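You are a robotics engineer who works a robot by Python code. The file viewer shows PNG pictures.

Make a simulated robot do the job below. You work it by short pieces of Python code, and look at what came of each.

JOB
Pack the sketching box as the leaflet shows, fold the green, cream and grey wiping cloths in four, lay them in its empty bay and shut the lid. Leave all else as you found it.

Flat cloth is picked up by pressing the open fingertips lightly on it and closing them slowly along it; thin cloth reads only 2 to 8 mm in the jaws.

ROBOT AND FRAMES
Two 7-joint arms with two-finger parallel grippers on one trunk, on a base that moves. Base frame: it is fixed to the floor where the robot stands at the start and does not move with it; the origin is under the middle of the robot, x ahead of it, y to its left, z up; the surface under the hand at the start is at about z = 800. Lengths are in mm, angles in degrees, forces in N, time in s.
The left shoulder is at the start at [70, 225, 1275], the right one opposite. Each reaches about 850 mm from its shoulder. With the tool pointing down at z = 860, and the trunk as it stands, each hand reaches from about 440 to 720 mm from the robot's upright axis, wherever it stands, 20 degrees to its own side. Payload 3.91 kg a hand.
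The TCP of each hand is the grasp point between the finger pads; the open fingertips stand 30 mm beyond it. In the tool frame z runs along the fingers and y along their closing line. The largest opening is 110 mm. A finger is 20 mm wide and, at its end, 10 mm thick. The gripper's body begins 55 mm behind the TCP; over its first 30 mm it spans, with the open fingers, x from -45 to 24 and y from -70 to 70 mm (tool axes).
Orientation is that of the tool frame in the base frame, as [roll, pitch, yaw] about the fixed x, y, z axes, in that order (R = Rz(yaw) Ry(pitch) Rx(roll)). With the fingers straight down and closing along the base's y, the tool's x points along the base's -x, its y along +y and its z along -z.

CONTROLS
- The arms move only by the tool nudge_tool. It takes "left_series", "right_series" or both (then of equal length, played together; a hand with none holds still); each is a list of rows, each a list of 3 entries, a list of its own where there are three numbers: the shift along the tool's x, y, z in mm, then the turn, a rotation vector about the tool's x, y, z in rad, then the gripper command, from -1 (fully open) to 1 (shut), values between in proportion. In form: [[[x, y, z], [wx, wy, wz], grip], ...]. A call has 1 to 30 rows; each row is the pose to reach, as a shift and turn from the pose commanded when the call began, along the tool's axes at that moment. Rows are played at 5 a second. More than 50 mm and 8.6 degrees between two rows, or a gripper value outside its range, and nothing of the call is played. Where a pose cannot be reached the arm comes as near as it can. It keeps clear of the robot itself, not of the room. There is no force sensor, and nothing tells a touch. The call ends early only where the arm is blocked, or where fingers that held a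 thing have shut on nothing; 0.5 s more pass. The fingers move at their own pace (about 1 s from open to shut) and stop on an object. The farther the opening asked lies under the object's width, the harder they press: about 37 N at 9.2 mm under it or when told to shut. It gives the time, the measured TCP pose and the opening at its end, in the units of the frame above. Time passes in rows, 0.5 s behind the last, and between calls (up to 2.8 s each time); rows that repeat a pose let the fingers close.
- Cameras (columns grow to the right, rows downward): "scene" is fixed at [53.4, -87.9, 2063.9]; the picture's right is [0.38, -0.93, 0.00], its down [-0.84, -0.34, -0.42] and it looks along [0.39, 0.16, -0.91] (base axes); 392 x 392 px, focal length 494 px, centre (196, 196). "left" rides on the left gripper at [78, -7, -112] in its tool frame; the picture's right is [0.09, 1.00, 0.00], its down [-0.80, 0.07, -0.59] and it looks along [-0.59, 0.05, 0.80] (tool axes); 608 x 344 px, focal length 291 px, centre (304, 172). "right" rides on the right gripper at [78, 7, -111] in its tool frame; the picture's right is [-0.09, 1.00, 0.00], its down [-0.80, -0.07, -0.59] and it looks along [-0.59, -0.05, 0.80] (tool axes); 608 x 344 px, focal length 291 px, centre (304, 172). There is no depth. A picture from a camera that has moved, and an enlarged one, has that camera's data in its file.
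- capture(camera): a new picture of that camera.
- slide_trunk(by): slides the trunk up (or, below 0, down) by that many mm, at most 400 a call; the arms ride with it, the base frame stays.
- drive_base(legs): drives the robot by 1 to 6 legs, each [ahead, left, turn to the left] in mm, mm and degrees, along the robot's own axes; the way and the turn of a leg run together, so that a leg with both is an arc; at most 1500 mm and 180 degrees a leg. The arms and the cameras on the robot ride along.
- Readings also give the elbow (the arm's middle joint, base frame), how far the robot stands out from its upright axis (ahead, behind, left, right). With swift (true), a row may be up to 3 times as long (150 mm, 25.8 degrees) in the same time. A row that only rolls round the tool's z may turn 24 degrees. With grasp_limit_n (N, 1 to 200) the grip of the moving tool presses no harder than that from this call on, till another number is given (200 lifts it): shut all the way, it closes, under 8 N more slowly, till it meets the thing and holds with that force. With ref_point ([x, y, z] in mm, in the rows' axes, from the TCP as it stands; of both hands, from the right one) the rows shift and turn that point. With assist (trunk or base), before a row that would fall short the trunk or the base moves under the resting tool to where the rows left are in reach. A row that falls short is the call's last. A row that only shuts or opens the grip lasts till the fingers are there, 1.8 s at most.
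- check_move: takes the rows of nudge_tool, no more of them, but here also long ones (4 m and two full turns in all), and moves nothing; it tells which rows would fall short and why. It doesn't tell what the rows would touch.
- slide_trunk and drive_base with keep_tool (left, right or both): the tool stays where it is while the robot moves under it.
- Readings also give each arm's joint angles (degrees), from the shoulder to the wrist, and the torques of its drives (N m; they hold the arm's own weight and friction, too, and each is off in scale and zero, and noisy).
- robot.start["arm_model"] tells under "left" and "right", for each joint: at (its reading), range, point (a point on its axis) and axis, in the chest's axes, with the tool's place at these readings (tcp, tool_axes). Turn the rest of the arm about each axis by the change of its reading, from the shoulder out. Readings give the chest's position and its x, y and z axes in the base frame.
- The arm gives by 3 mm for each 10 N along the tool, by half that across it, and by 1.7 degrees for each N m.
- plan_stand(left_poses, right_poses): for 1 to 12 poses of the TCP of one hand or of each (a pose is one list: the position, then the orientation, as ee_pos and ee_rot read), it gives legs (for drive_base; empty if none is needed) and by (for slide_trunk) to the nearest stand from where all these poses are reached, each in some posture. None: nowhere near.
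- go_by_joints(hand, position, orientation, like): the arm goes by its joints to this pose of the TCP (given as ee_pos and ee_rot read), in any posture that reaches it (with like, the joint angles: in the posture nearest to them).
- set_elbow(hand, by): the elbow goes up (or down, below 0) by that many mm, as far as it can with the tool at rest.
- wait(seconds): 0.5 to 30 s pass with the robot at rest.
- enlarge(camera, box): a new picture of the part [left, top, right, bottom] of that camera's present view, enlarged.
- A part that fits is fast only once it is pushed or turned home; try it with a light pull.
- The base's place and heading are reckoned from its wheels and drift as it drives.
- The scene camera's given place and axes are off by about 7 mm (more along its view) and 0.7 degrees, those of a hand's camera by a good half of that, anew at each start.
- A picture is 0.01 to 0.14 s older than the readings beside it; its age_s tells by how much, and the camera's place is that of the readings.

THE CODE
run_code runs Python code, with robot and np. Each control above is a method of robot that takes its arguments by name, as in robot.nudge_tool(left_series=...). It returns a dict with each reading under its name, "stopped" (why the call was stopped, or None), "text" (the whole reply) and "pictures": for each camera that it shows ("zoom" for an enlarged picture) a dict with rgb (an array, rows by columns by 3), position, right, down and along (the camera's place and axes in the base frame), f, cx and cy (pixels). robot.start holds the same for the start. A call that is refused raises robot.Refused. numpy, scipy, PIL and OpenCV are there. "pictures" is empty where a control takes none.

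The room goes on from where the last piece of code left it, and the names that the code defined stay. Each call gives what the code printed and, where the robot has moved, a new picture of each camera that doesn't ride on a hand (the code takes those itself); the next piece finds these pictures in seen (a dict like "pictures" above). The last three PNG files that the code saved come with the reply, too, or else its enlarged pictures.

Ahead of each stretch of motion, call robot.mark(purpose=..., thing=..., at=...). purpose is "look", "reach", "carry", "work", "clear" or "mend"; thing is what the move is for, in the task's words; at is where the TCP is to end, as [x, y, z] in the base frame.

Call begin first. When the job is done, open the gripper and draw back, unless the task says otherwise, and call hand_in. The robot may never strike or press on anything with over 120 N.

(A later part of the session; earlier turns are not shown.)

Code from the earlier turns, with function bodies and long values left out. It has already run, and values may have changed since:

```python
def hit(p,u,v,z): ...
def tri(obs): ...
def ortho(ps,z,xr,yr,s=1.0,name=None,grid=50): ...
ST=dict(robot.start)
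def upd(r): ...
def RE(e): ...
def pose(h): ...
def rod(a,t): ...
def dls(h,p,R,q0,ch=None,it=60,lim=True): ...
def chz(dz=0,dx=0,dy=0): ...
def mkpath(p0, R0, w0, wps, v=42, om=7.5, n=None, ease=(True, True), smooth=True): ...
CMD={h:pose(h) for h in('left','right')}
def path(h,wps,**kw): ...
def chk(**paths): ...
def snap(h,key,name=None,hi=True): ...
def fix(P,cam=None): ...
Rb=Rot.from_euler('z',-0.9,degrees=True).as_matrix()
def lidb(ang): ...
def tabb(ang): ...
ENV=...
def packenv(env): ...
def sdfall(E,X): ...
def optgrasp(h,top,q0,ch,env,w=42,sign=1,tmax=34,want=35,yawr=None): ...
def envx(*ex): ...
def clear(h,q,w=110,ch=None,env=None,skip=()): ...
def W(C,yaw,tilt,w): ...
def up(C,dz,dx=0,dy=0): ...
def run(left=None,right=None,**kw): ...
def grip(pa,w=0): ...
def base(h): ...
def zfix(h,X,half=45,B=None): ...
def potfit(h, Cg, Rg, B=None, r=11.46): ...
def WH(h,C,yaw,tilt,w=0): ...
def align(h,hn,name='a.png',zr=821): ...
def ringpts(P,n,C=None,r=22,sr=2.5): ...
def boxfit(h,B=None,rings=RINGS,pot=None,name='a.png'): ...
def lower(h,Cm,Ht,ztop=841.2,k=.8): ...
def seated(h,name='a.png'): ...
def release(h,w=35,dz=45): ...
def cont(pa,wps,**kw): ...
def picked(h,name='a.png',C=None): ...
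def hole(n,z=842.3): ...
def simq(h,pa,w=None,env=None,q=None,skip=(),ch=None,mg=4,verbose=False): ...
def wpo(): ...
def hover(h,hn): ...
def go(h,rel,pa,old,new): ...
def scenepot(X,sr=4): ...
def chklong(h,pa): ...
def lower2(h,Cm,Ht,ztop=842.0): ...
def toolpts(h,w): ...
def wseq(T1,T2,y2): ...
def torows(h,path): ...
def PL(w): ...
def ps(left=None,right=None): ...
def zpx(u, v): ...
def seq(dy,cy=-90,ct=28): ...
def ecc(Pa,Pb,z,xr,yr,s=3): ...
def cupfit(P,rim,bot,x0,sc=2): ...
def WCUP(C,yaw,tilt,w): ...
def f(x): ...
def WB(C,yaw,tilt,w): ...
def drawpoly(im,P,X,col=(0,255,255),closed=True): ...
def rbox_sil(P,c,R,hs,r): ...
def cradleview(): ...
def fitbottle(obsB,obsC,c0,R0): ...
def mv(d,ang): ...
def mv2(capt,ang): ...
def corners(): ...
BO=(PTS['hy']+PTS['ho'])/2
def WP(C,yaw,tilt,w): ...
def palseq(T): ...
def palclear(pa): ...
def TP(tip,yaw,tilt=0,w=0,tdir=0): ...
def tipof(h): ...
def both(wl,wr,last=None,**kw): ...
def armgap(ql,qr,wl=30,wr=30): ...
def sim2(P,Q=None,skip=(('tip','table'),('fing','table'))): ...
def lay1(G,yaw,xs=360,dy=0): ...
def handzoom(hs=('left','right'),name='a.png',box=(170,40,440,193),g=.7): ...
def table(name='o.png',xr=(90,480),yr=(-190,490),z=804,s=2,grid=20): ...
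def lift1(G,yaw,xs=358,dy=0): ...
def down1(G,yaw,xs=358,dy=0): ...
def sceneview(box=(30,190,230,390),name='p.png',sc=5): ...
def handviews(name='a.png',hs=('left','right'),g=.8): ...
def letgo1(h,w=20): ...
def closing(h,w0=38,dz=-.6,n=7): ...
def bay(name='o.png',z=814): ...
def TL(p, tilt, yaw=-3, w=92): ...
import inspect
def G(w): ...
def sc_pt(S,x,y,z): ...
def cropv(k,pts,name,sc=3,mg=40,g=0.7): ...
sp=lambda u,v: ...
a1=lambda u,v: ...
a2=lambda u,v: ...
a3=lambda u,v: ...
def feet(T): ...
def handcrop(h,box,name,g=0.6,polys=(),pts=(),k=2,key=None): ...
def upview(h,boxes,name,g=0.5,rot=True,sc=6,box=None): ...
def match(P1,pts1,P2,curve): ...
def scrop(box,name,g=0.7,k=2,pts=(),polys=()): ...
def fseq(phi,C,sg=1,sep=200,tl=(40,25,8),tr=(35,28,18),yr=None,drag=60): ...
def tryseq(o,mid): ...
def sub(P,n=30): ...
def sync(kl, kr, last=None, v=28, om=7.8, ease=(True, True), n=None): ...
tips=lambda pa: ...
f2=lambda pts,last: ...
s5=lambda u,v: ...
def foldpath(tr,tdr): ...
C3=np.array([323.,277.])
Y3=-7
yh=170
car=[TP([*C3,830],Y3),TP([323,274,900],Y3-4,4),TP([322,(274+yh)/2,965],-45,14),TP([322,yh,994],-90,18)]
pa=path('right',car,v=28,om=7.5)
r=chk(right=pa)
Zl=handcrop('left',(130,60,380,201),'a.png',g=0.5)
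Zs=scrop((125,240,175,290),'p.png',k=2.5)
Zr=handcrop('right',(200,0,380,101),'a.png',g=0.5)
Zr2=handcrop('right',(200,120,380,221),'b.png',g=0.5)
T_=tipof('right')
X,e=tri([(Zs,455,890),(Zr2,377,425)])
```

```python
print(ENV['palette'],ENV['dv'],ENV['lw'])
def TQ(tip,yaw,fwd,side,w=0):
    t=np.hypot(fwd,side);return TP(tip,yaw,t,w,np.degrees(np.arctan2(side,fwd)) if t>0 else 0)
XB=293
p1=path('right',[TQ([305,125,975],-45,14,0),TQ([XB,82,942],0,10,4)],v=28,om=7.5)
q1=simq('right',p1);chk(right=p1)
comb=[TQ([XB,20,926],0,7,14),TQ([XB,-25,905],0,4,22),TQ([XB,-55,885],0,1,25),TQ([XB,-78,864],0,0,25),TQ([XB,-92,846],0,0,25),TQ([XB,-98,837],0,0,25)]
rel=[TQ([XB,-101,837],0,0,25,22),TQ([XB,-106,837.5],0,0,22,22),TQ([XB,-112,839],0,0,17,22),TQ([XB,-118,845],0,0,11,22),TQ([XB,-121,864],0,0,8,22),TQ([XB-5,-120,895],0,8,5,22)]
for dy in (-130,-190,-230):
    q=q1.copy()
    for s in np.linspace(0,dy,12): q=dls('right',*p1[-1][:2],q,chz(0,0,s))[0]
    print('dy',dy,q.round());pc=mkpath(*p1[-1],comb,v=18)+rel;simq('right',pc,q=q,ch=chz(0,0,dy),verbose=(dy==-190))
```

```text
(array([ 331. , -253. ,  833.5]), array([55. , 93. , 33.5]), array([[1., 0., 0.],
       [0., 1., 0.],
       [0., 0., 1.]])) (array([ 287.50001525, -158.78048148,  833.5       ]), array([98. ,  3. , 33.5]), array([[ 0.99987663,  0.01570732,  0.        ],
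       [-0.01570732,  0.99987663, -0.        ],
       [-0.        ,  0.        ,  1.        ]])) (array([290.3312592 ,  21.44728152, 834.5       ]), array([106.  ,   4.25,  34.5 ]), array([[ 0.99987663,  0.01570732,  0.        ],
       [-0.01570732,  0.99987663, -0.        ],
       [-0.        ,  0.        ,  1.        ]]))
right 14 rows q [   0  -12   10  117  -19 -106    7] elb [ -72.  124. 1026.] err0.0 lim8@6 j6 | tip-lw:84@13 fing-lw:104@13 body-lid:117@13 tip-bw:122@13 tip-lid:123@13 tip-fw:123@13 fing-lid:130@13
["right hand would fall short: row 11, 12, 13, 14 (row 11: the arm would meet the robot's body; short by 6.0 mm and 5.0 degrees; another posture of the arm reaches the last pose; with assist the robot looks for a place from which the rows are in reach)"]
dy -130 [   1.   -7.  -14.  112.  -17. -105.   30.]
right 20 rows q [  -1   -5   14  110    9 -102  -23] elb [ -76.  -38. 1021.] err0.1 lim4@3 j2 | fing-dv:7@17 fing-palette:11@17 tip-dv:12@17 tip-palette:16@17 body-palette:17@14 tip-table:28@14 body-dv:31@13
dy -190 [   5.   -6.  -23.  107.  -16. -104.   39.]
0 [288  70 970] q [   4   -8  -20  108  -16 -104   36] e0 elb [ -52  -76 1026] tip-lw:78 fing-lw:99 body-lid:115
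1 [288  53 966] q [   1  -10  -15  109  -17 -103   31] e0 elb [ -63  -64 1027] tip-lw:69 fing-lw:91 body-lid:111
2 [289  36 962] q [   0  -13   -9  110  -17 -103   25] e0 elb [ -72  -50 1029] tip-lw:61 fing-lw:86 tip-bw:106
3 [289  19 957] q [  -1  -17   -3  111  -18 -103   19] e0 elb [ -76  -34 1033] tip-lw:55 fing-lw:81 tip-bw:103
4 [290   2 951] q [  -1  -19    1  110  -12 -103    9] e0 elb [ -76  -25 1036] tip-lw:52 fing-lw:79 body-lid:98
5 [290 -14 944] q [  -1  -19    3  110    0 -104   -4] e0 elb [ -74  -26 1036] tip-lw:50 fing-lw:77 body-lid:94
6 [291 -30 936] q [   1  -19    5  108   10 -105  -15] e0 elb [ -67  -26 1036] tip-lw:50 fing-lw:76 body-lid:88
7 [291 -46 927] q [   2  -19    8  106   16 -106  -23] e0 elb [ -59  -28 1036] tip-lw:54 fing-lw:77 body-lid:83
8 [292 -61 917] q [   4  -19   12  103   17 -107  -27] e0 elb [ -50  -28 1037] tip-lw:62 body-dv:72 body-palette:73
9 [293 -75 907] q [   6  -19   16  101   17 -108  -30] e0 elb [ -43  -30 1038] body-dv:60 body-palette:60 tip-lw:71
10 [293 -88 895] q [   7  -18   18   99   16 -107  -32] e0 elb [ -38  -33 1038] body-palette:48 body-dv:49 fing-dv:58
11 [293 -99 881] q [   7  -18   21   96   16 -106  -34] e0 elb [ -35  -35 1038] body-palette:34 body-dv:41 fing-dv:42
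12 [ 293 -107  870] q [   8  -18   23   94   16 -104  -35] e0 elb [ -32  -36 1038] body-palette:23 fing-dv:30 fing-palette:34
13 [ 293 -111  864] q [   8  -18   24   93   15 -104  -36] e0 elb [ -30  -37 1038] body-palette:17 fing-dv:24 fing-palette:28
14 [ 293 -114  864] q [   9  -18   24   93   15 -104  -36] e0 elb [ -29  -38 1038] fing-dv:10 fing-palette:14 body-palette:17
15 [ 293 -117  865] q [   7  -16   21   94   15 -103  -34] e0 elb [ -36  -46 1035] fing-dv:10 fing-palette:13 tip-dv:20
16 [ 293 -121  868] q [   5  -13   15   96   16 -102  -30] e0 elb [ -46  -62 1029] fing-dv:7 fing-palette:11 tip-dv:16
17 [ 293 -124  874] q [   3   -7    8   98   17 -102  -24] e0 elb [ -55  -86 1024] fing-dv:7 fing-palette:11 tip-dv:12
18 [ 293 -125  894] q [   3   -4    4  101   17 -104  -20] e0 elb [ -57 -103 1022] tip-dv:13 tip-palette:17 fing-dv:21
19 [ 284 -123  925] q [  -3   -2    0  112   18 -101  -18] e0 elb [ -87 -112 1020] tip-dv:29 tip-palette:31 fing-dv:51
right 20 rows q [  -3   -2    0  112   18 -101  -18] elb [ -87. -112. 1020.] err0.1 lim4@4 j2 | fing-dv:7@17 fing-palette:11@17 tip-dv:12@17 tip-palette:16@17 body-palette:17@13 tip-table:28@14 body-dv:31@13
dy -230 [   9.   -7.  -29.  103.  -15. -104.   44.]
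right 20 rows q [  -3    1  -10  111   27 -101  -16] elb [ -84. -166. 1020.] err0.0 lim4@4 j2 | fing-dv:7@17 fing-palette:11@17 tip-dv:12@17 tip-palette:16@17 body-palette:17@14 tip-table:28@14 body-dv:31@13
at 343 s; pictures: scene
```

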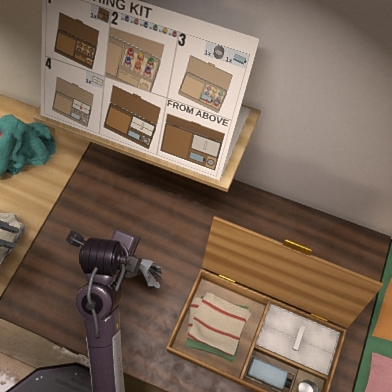

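```python
def combpath(sd,fw=(10,7,4,2,2)):
    c=[TQ([XB,20,926],0,fw[1],sd*.5),TQ([XB,-25,905],0,fw[2],sd*.8),TQ([XB,-55,885],0,fw[3],sd*.95),TQ([XB,-78,864],0,fw[4],sd),TQ([XB,-92,846],0,fw[4],sd),TQ([XB,-98,837],0,fw[4],sd)]
    rl=[TQ([XB,-101,837],0,fw[4],sd,22),TQ([XB,-106,837.5],0,fw[4],sd*.88,22),TQ([XB,-112,839],0,fw[4],sd*.68,22),TQ([XB,-118,845],0,fw[4],sd*.44,22),TQ([XB,-121,864],0,fw[4]+2,sd*.3,22),TQ([XB-5,-120,895],0,8,sd*.2,22)]
    return c,rl
sh=lambda pa,dy:[(p+[0,dy,0],R,w) for p,R,w in pa]
for dy in (230,290,330):
  for sd in (25,17):
    st=TQ([XB,82,942],0,10,0);c,rl=combpath(sd)
    pa=path('right',sh([st],dy),v=40,om=10)+sh(mkpath(*st,c,v=22)+rl,dy)
    print(dy,sd,len(pa));simq('right',pa,env={'table':ENV['table']});chklong('right',pa)
```

```text
230 25 29
right 29 rows q [  -1    4  -13  110   35 -101  -21] elb [ -78.   53. 1021.] err0.1 lim4@15 j2 | tip-table:28@23 fing-table:50@23 body-table:84@22 roll-table:128@22 cam-table:148@22 w5-table:175@23 w6-table:181@22
["right hand would fall short: row 15, 16, 17, 18, 19, 20, 21, 22, 23, 24, 25, 26, 27, 28, 29 (row 15: the arm would meet the robot's body; short by 23.0 mm and 4.0 degrees; another posture of the arm reaches the last pose; with assist the robot looks for a place from which the rows are in reach)"]
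230 17 29
right 29 rows q [  -4   -5    0  112   -8 -100    8] elb [ -91.   94. 1021.] err0.1 lim4@17 j2 | tip-table:31@23 fing-table:55@23 body-table:97@23 roll-table:135@23 cam-table:156@23 w5-table:169@23 w6-table:193@23
["right hand would fall short: row 15, 16, 17, 18, 19, 20, 21, 22, 23, 24, 25, 26, 27, 28, 29 (row 15: the arm would meet the robot's body; short by 10.0 mm and 1.0 degrees; another posture of the arm reaches the last pose; with assist the robot looks for a place from which the rows are in reach)"]
290 25 29
right 29 rows q [   7    9  -32  106   60 -104  -26] elb [ -37.   29. 1027.] err0.1 lim4@15 j2 | tip-table:28@23 fing-table:50@23 body-table:84@23 roll-table:128@23 cam-table:148@23 w5-table:182@23 w6-table:182@23
["right hand would fall short: row 15, 16, 17, 18, 19, 20, 21, 22, 23, 24, 25, 26, 27, 28, 29 (row 15: the arm would meet the robot's body; short by 14.0 mm and 3.0 degrees; another posture of the arm reaches the last pose; with assist the robot looks for a place from which the rows are in reach)"]
290 17 29
right 29 rows q [  -3   -4  -10  110  -11 -100   20] elb [ -84.   90. 1021.] err0.1 lim4@17 j2 | tip-table:31@23 fing-table:55@23 body-table:97@23 roll-table:135@23 cam-table:156@23 w5-table:168@23 elb-table:192@5
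["right hand would fall short: row 16, 17, 18, 19, 20, 21, 22, 23, 24, 25, 26, 27 (row 16: the arm would meet the robot's body; short by 19.0 mm and 2.0 degrees; another posture of the arm reaches the last pose; with assist the robot looks for a place from which the rows are in reach)"]
330 25 29
right 29 rows q [  17   12  -47  100   80 -108  -31] elb [  10.   21. 1041.] err4.6 lim4@15 j2 | tip-table:28@23 fing-table:50@23 body-table:84@23 roll-table:128@23 cam-table:147@22 w6-table:185@23 w5-table:186@26
["right hand would fall short: row 10, 11, 12, 13, 14, 15, 16, 17, 18, 19, 20, 21, 22, 23, 24, 25, 26, 27, 28, 29 (row 10: the arm would meet the robot's body; short by 10.0 mm and 3.0 degrees; another posture of the arm reaches the last pose; with assist the robot looks for a place from which the rows are in reach)"]
330 17 29
right 29 rows q [  -1   -4  -15  107  -16 -100   30] elb [ -73.   94. 1021.] err0.1 lim4@18 j2 | tip-table:31@23 fing-table:55@23 body-table:97@23 roll-table:135@23 cam-table:156@23 w5-table:166@23 elb-table:191@4
["right hand would fall short: row 10, 11, 12, 13, 14, 15, 16, 17, 18, 19, 20, 21, 22, 23, 24, 25, 26 (row 10: the arm would meet the robot's body; short by 10.0 mm and 3.0 degrees; another posture of the arm reaches the last pose; with assist the robot looks for a place from which the rows are in reach)"]
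at 343 s; pictures: scene
```

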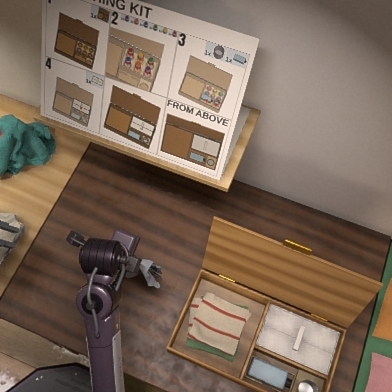

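```python
robot.mark(purpose='carry',thing='grey wiping cloth',at=[243,-66,866])
r=upd(robot.drive_base(legs=[[0,-235,0]]));print(r['stopped'],ST['robot x, y, heading'],ST['chest position'])
for h in ('left','right'): CMD[h]=pose(h);print(h,tipof(h).round(1),ST[h+'_joint angles'],ST[h+'_width'])
R17=fix(snap('right','g17r','r.png'));ortho(R17,869,(150,420),(-200,60),3.5,'a.png',grid=20);bay();
```

```text
None [-159.0, 55.9, -0.1] [-157.7, 57.9, 1319.5]
left [275.7 231.3 934.4] [41.9, 74.0, -67.6, 112.8, -39.2, 7.0, 48.4] 28.7
right [321.6 -63.6 993.1] [7.7, 7.8, -23.2, 118.7, 10.1, -106.0, 104.6] 3.0
at 346 s; pictures: scene, r.png, a.png, o.png
```

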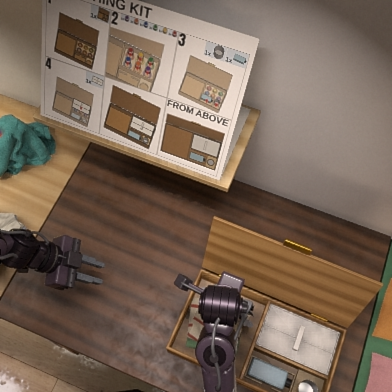

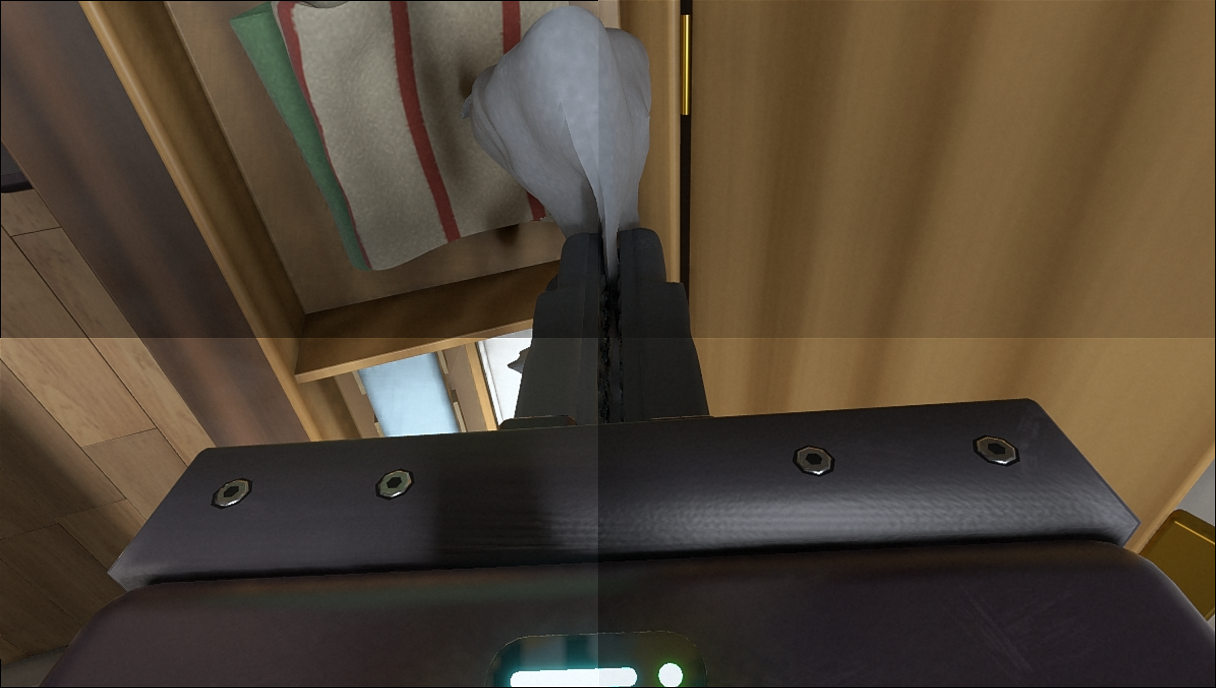

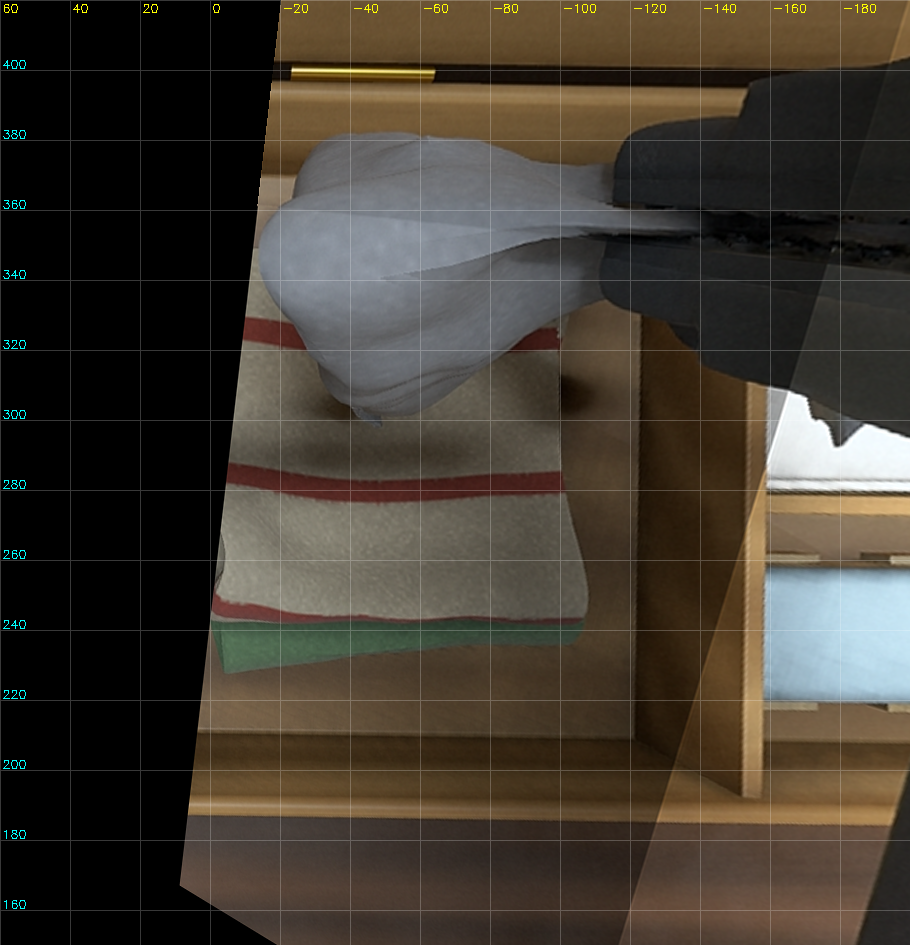

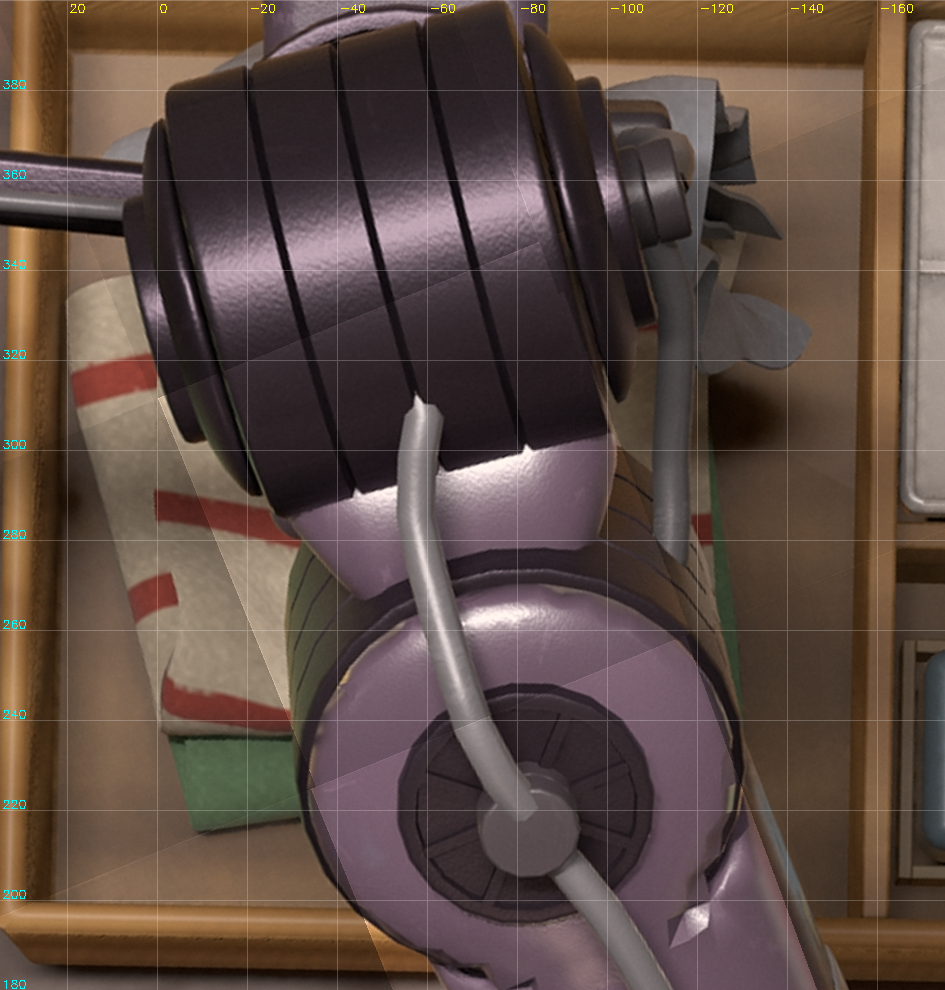

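```python
BY=-64
dn=path('right',[TP([334,BY,972],-90,15),TP([352,BY,950],-90,14),TP([366,BY,932],-90,15),TP([365,BY,921],-90,16),TP([343,BY,905],-90,18),TP([306,BY,876],-90,22),TP([275,BY,851],-90,24),TP([256,BY,839],-90,25)],v=18)
simq('right',dn,7);r=chk(right=dn);assert 'every row' in r['text']
run(right=dn)
snap('right','g18r','r.png');bay();
```

```text
right 15 rows q [-13  20 -32 114  19 -72 110] elb [-137. -258. 1039.] err0.0 lim9@0 j6 | fing-fw:27@14 body-fw:27@14 body-lid:31@4 tip-table:33@14 tip-lid:35@5 tip-fw:41@14 fing-lid:45@5
['every row is in reach']
t 349.7 stopped None
right [243.7, -64.0, 866.3] [155.1, 0.0, 90.2] w 3.0 q [-12  21 -33 115  18 -72 112] elb [-135.0, -266.0, 1039.0] err [0.4 0.  0.1]
at 350 s; pictures: scene, r.png, o.png
```

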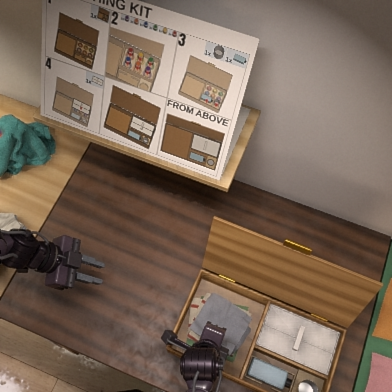

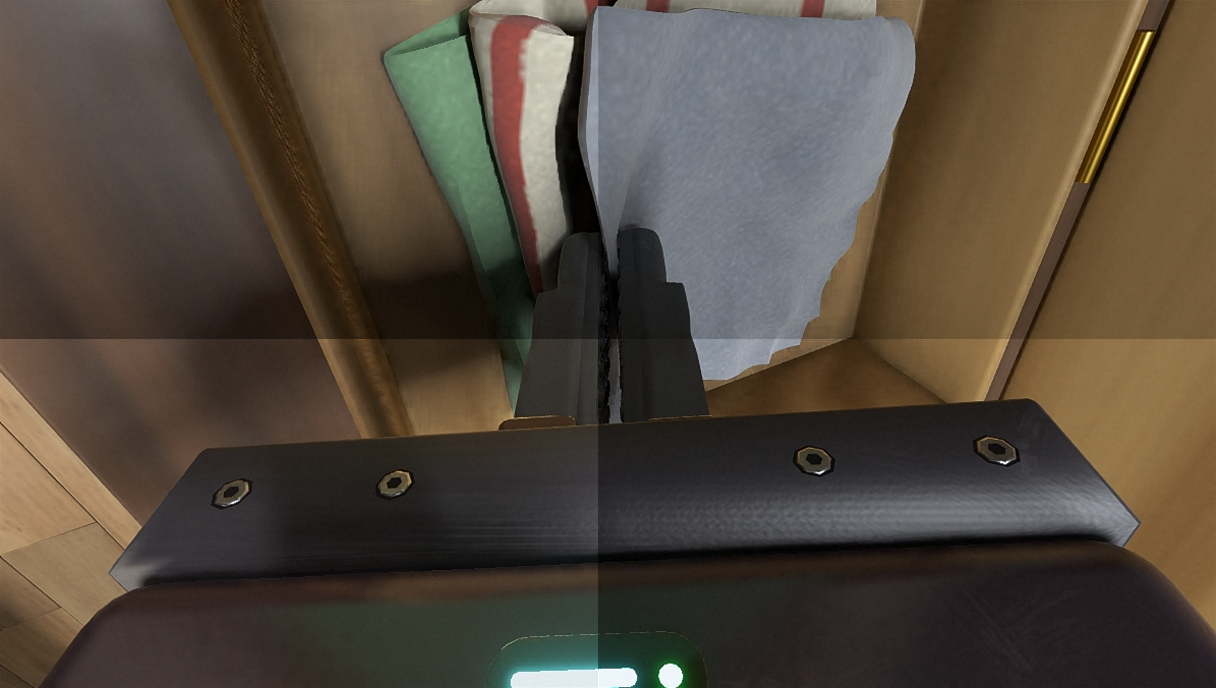

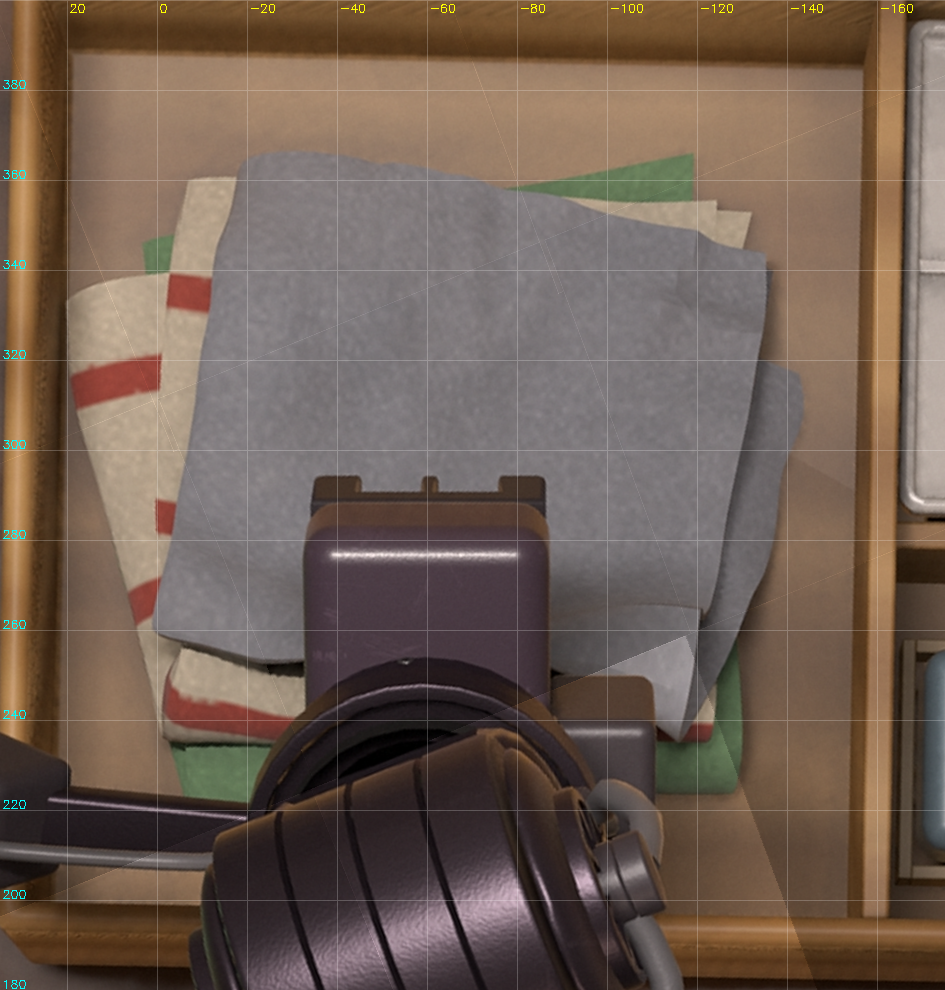

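```python
pa=[TP([253,BY,839],-90,25,22),TP([247,BY,839.5],-90,22,22),TP([241,BY,841],-90,17,22),TP([234,BY,847],-90,12,22),TP([229,BY,866],-90,12,22),TP([229,BY,900],-90,17,22)]
simq('right',pa);r=chk(right=pa);assert 'every row' in r['text']
robot.mark(purpose='clear',thing='grey wiping cloth',at=pa[-1][0].round().tolist())
run(right=pa);snap('right','g19r','r.png');bay();
Zs=scrop((270,225,325,280),'p.png',k=2.5,g=.8)
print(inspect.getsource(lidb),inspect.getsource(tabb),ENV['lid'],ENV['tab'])
```

```text
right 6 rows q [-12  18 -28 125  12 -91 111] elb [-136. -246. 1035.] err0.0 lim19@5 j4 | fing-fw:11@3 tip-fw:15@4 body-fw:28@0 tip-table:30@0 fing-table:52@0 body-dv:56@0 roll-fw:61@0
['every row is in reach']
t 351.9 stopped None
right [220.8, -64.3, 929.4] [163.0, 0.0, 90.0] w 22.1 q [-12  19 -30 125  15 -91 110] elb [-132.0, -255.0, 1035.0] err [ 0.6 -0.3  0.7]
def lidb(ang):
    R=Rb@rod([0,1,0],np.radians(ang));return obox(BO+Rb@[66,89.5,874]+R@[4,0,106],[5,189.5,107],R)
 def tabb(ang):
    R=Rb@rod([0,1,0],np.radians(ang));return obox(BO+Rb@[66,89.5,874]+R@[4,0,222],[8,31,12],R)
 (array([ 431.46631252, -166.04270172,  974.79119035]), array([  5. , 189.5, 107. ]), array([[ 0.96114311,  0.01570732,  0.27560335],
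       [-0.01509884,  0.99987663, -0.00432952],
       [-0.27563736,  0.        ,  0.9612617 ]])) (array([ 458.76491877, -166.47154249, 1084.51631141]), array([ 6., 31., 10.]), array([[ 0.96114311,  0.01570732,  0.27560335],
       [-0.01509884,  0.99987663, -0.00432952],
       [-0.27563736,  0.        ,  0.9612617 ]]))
at 352 s; pictures: scene, r.png, o.png, p.png
```

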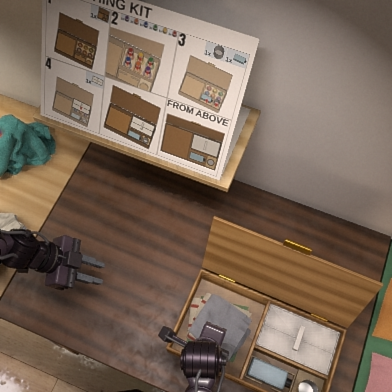

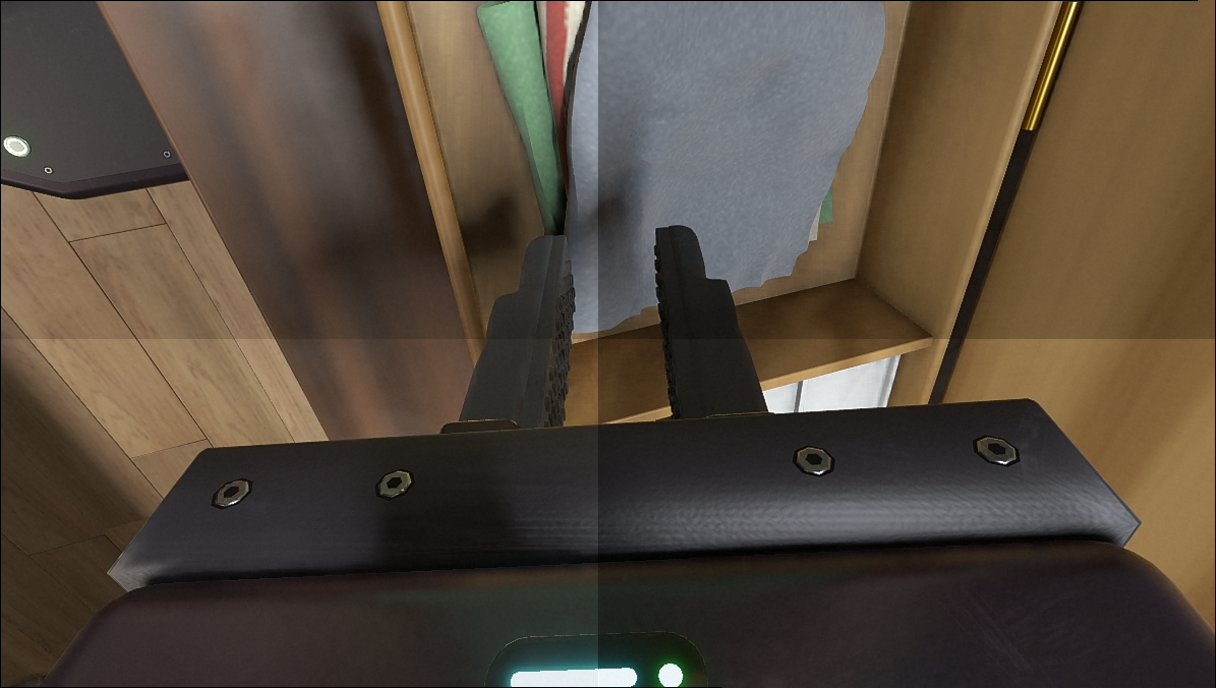

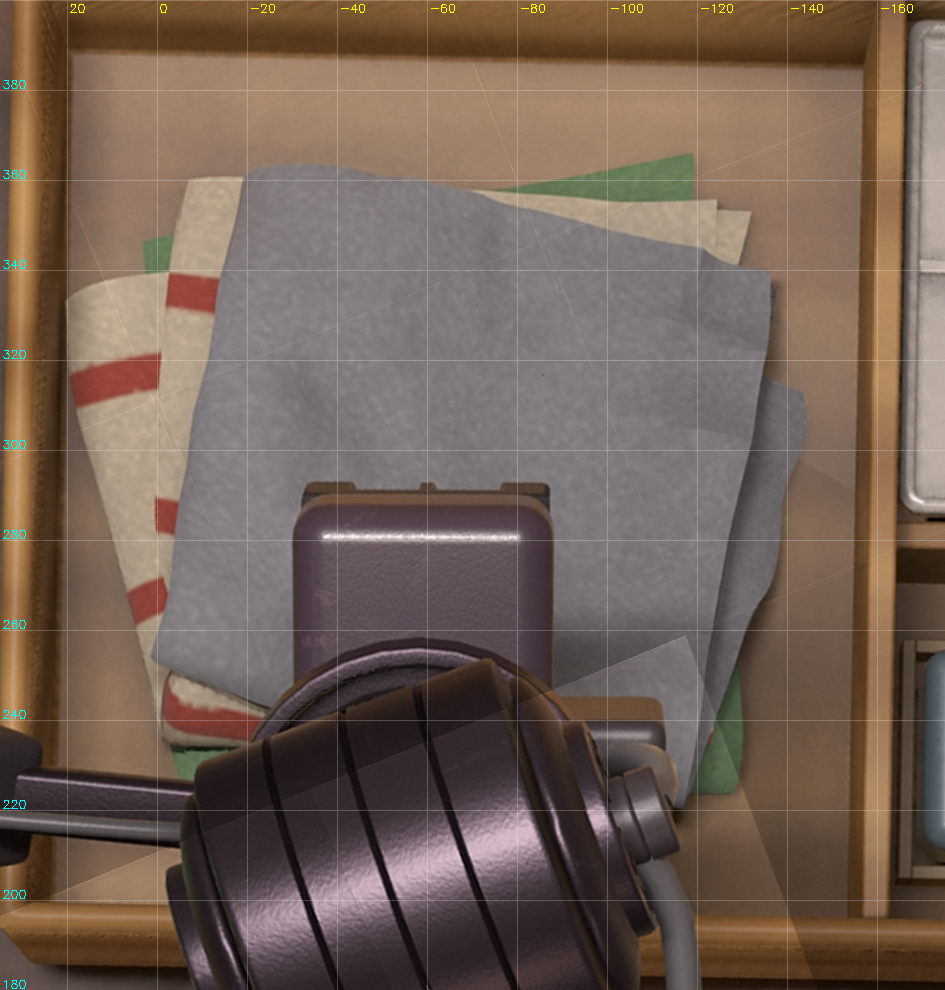

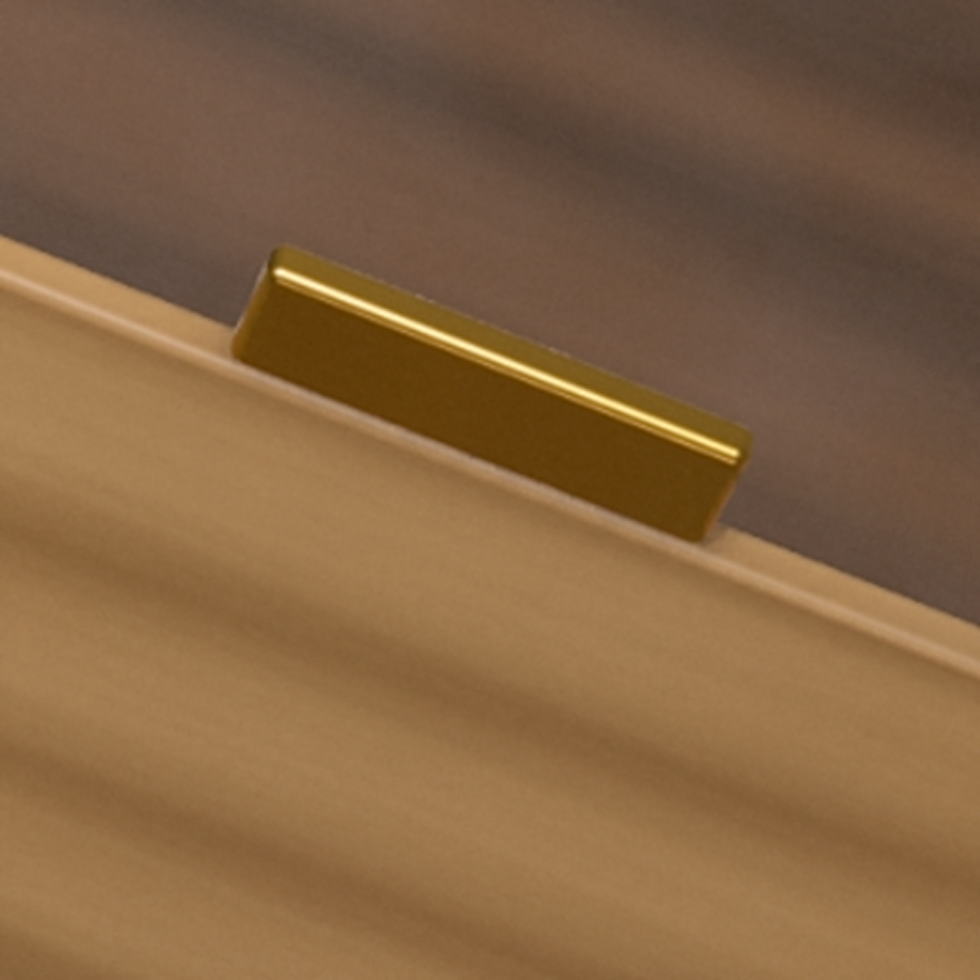

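```python
H0=BO+Rb@[66,89.5,874];print('hinge',H0.round(1),ST['chest position'])
def lidpt(ang,r,n=0,H=None):
    R=Rb@rod([0,1,0],np.radians(ang));return (H0 if H is None else H)+R@[n,0,r]
for t0 in (22,28,35):
  for t1 in (45,55):
    ks=[TP([300,-120,1020],-90,30,28),TP([400,-160,1125],-90,t0+6,28),TP(lidpt(16,245,0),-90,t0,28)]
    for a in (16,0,-20,-40,-60,-75,-90): ks.append(TP(lidpt(a,216,2),-90,t0+(t1-t0)*np.clip((-a-10)/70,0,1),28))
    pa=path('right',ks,v=40);print(t0,t1,len(pa));simq('right',pa,env=envx('lid','tab'));chklong('right',pa)
```

```text
hinge [ 398.3 -165.7  874. ] [-158.6, 58.4, 1319.6]
22 45 22
right 22 rows q [  58   62 -143  128   65  -53  148] elb [  31. -422. 1227.] err96.2 lim4@6 j6 | tip-fw:9@21 tip-dv:17@21 fing-fw:32@21 fing-dv:41@21 tip-table:59@21 fing-table:74@21 tip-palette:81@21
['right hand would fall short: row 18, 19, 20, 21, 22 (row 18: joint 4, 5 at its end (1 is at the shoulder); short by 19.0 mm and 2.0 degrees; another posture of the arm reaches the last pose; with assist the robot looks for a place from which the rows are in reach)']
22 55 22
right 22 rows q [-56 -18   9 127 -15 -17  81] elb [-317.  -76. 1142.] err43.8 lim4@6 j6 | tip-fw:7@21 tip-dv:15@21 fing-fw:31@21 fing-dv:40@21 tip-table:56@21 fing-table:67@21 body-table:72@21
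['right hand would fall short: row 17, 18, 19, 20, 21, 22 (row 17: joint 4, 5 at its end (1 is at the shoulder); short by 14.0 mm and 2.0 degrees; another posture of the arm reaches the last pose; with assist the robot looks for a place from which the rows are in reach)']
28 45 22
right 22 rows q [  58   62 -143  128   65  -53  148] elb [  31. -422. 1227.] err247.9 lim4@15 j4 | tip-fw:9@21 tip-dv:17@21 fing-fw:32@21 fing-dv:41@21 tip-table:59@21 fing-table:74@21 tip-palette:81@21
['right hand would fall short: row 17, 18, 19, 20, 21, 22 (row 17: joint 4, 5 at its end (1 is at the shoulder); short by 4.0 mm and 0.0 degrees; another posture of the arm reaches the last pose; with assist the robot looks for a place from which the rows are in reach)']
28 55 22
right 22 rows q [-56 -18   9 127 -15 -17  81] elb [-317.  -76. 1142.] err127.5 lim4@15 j4 | tip-fw:7@21 tip-dv:15@21 fing-fw:31@21 fing-dv:40@21 tip-table:56@21 fing-table:67@21 body-table:72@21
['right hand would fall short: row 17, 18, 19, 20, 21, 22 (row 17: joint 4, 5 at its end (1 is at the shoulder); short by 19.0 mm and 2.0 degrees; another posture of the arm reaches the last pose; with assist the robot looks for a place from which the rows are in reach)']
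35 45 22
right 22 rows q [-53 -18   7 131 -12 -33  80] elb [-307.  -73. 1131.] err109.8 lim4@14 j4 | tip-fw:9@21 tip-dv:17@21 fing-fw:32@21 fing-dv:41@21 tip-table:59@21 fing-table:74@21 tip-palette:81@21
['right hand would fall short: row 17, 18, 19, 20, 21, 22 (row 17: joint 4, 5 at its end (1 is at the shoulder); short by 19.0 mm and 1.0 degrees; another posture of the arm reaches the last pose; with assist the robot looks for a place from which the rows are in reach)']
35 55 22
right 22 rows q [-56 -18   9 127 -15 -17  81] elb [-317.  -76. 1142.] err157.7 lim4@14 j4 | tip-fw:7@21 tip-dv:15@21 fing-fw:31@21 fing-dv:40@21 tip-table:56@21 fing-table:67@21 body-table:72@21
['right hand would fall short: row 17, 18, 19, 20, 21, 22 (row 17: joint 4, 5 at its end (1 is at the shoulder); short by 34.0 mm and 3.0 degrees; another posture of the arm reaches the last pose; with assist the robot looks for a place from which the rows are in reach)']
at 352 s; pictures: scene
```

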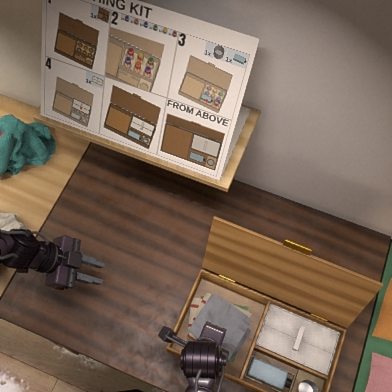

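```python
def lidkeys(t0,t1):
    ks=[TP([400,-160,1125],-90,t0+6,28),TP(lidpt(16,245,0),-90,t0,28)]
    for a in (16,0,-20,-40,-60,-75,-90): ks.append(TP(lidpt(a,216,2),-90,t0+(t1-t0)*np.clip((-a-20)/65,0,1),28))
    return ks
for dz,dx in ((120,0),(0,-110),(120,-60)):
  for t0,t1 in ((22,48),(28,55)):
    ks=[(p+[-dx,0,-dz],R,w) for p,R,w in lidkeys(t0,t1)]
    pa=path('right',ks,v=35);print(dz,dx,t0,t1,len(pa));simq('right',pa,env={'wall':ENV['wall']});chklong('right',pa)
```

```text
120 0 22 48 23
right 23 rows q [-44 -13  10 106 -10 -14  80] elb [-279. -100. 1095.] err0.1 lim8@19 j2 | body-wall:205@9 tip-wall:215@9 fing-wall:220@9 roll-wall:249@9 cam-wall:264@9 w6-wall:269@9 w5-wall:333@9
['every row is in reach']
120 0 28 55 23
right 23 rows q [-44 -12  10 102 -12  -3  81] elb [-282. -106. 1095.] err0.1 lim8@18 j2 | tip-wall:215@8 body-wall:216@8 fing-wall:223@8 roll-wall:263@8 cam-wall:278@8 w6-wall:291@9 w5-wall:351@8
['every row is in reach']
0 -110 22 48 28
right 28 rows q [-31   2  -1 120   1 -40  91] elb [-230. -172. 1054.] err7.2 lim4@5 j6 | body-wall:92@13 tip-wall:102@13 fing-wall:107@13 roll-wall:137@13 cam-wall:152@13 w6-wall:161@13 w5-wall:216@13
['every row is in reach']
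0 -110 28 55 28
right 28 rows q [-33 -15   8 118  -9 -29  80] elb [-235.  -92. 1066.] err0.1 lim6@6 j6 | body-wall:102@13 tip-wall:102@13 fing-wall:110@13 roll-wall:149@13 cam-wall:164@13 w6-wall:177@13 w5-wall:233@13
['every row is in reach']
120 -60 22 48 24
right 24 rows q [-34 -10   8 101  -7 -19  81] elb [-240. -114. 1064.] err0.1 lim12@20 j2 | body-wall:143@10 tip-wall:154@10 fing-wall:159@10 roll-wall:187@10 cam-wall:202@10 w6-wall:208@10 w5-wall:274@10
['every row is in reach']
120 -60 28 55 24
right 24 rows q [-35  -9   8  98  -8  -8  82] elb [-244. -119. 1066.] err0.1 lim12@19 j2 | body-wall:154@10 tip-wall:155@10 fing-wall:163@10 roll-wall:202@10 cam-wall:216@10 w6-wall:229@10 w5-wall:295@10
['every row is in reach']
at 352 s; pictures: scene
```

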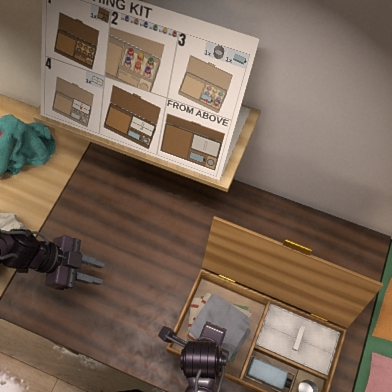

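```python
robot.mark(purpose='reach',thing='lid of the sketching box',at=[448,-166,1110])
r=upd(robot.slide_trunk(by=120));print(r['stopped'],ST['chest position'])
for h in ('left','right'): CMD[h]=pose(h);print(h,tipof(h).round(1))
pa=path('right',[TP([330,-120,1090],-90,24,28),TP([430,-163,1128],-90,26,28),TP(lidpt(16,252,-3),-90,24,28)],v=38)
simq('right',pa);r=chk(right=pa);assert 'every row' in r['text']
sceneview((36,0,262,190),'a.png',sc=5.5)
R20=fix(snap('right','g20r','r.png'))
```

```text
None [-158.1, 58.7, 1439.6]
left [ 276.   232.3 1053.6]
right [ 230.1  -64.3 1019.3]
right 9 rows q [ 23   0  -1  94   8 -93  83] elb [  46. -165. 1173.] err0.0 lim19@5 j6 | tip-tab:16@8 tip-lid:31@8 fing-tab:43@8 fing-lid:58@8 body-tab:101@8 body-lid:116@8 cam-leaf:120@8
['every row is in reach']
at 354 s; pictures: scene, a.png, r.png
```

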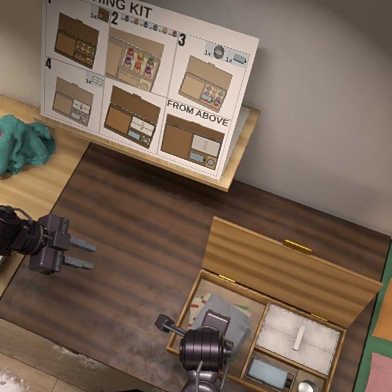

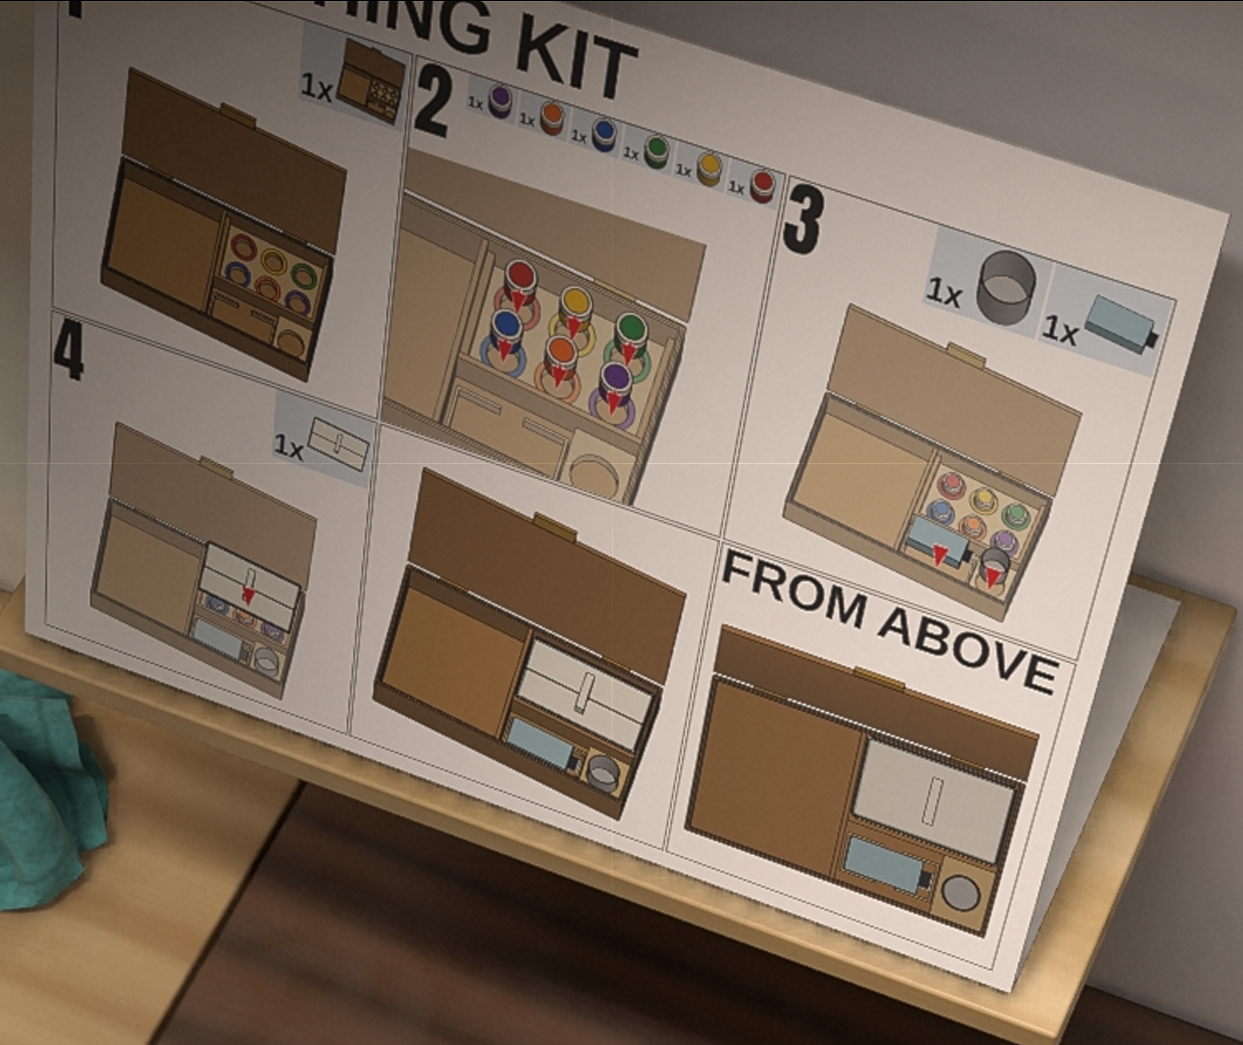

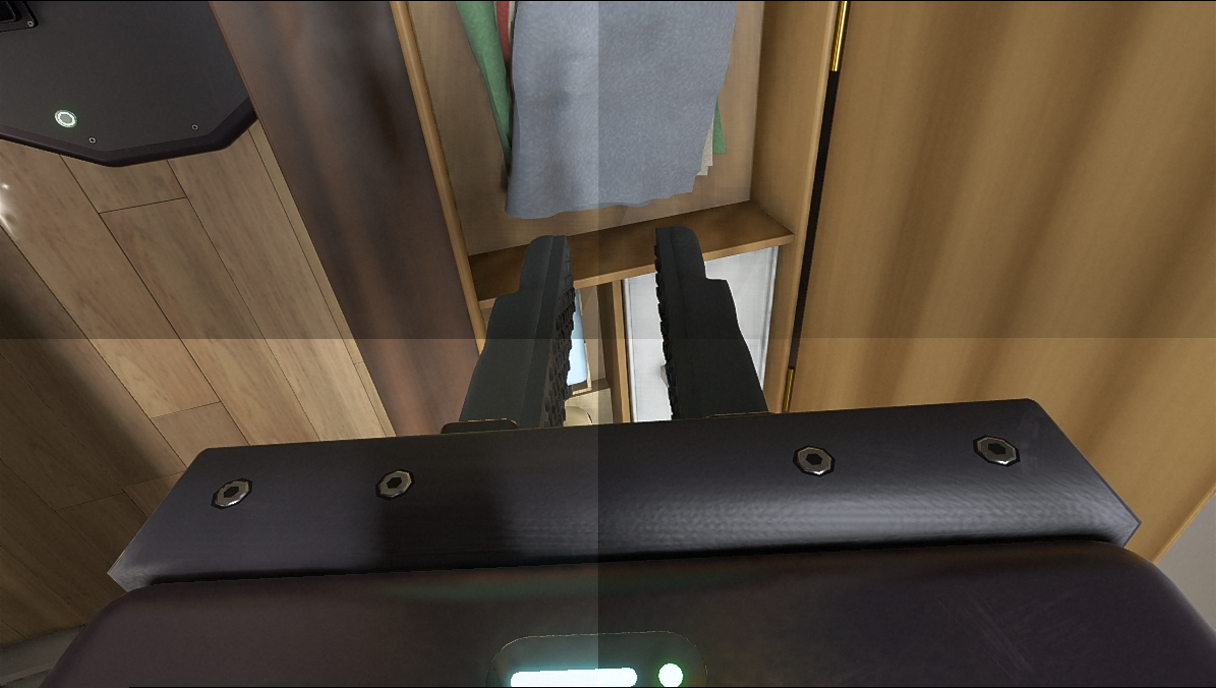

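```python
run(right=pa)
R21=fix(snap('right','g21r','r.png'));snap('left','g21l','l.png');bay();
```

```text
t 356.2 stopped None
right [452.1, -165.9, 1145.6] [156.0, 0.1, 90.1] w 29.0 q [ 23   1  -3  95  10 -94  82] elb [43.0, -171.0, 1171.0] err [-0.5  0.8  1.1]
at 356 s; pictures: scene, r.png, l.png, o.png
```

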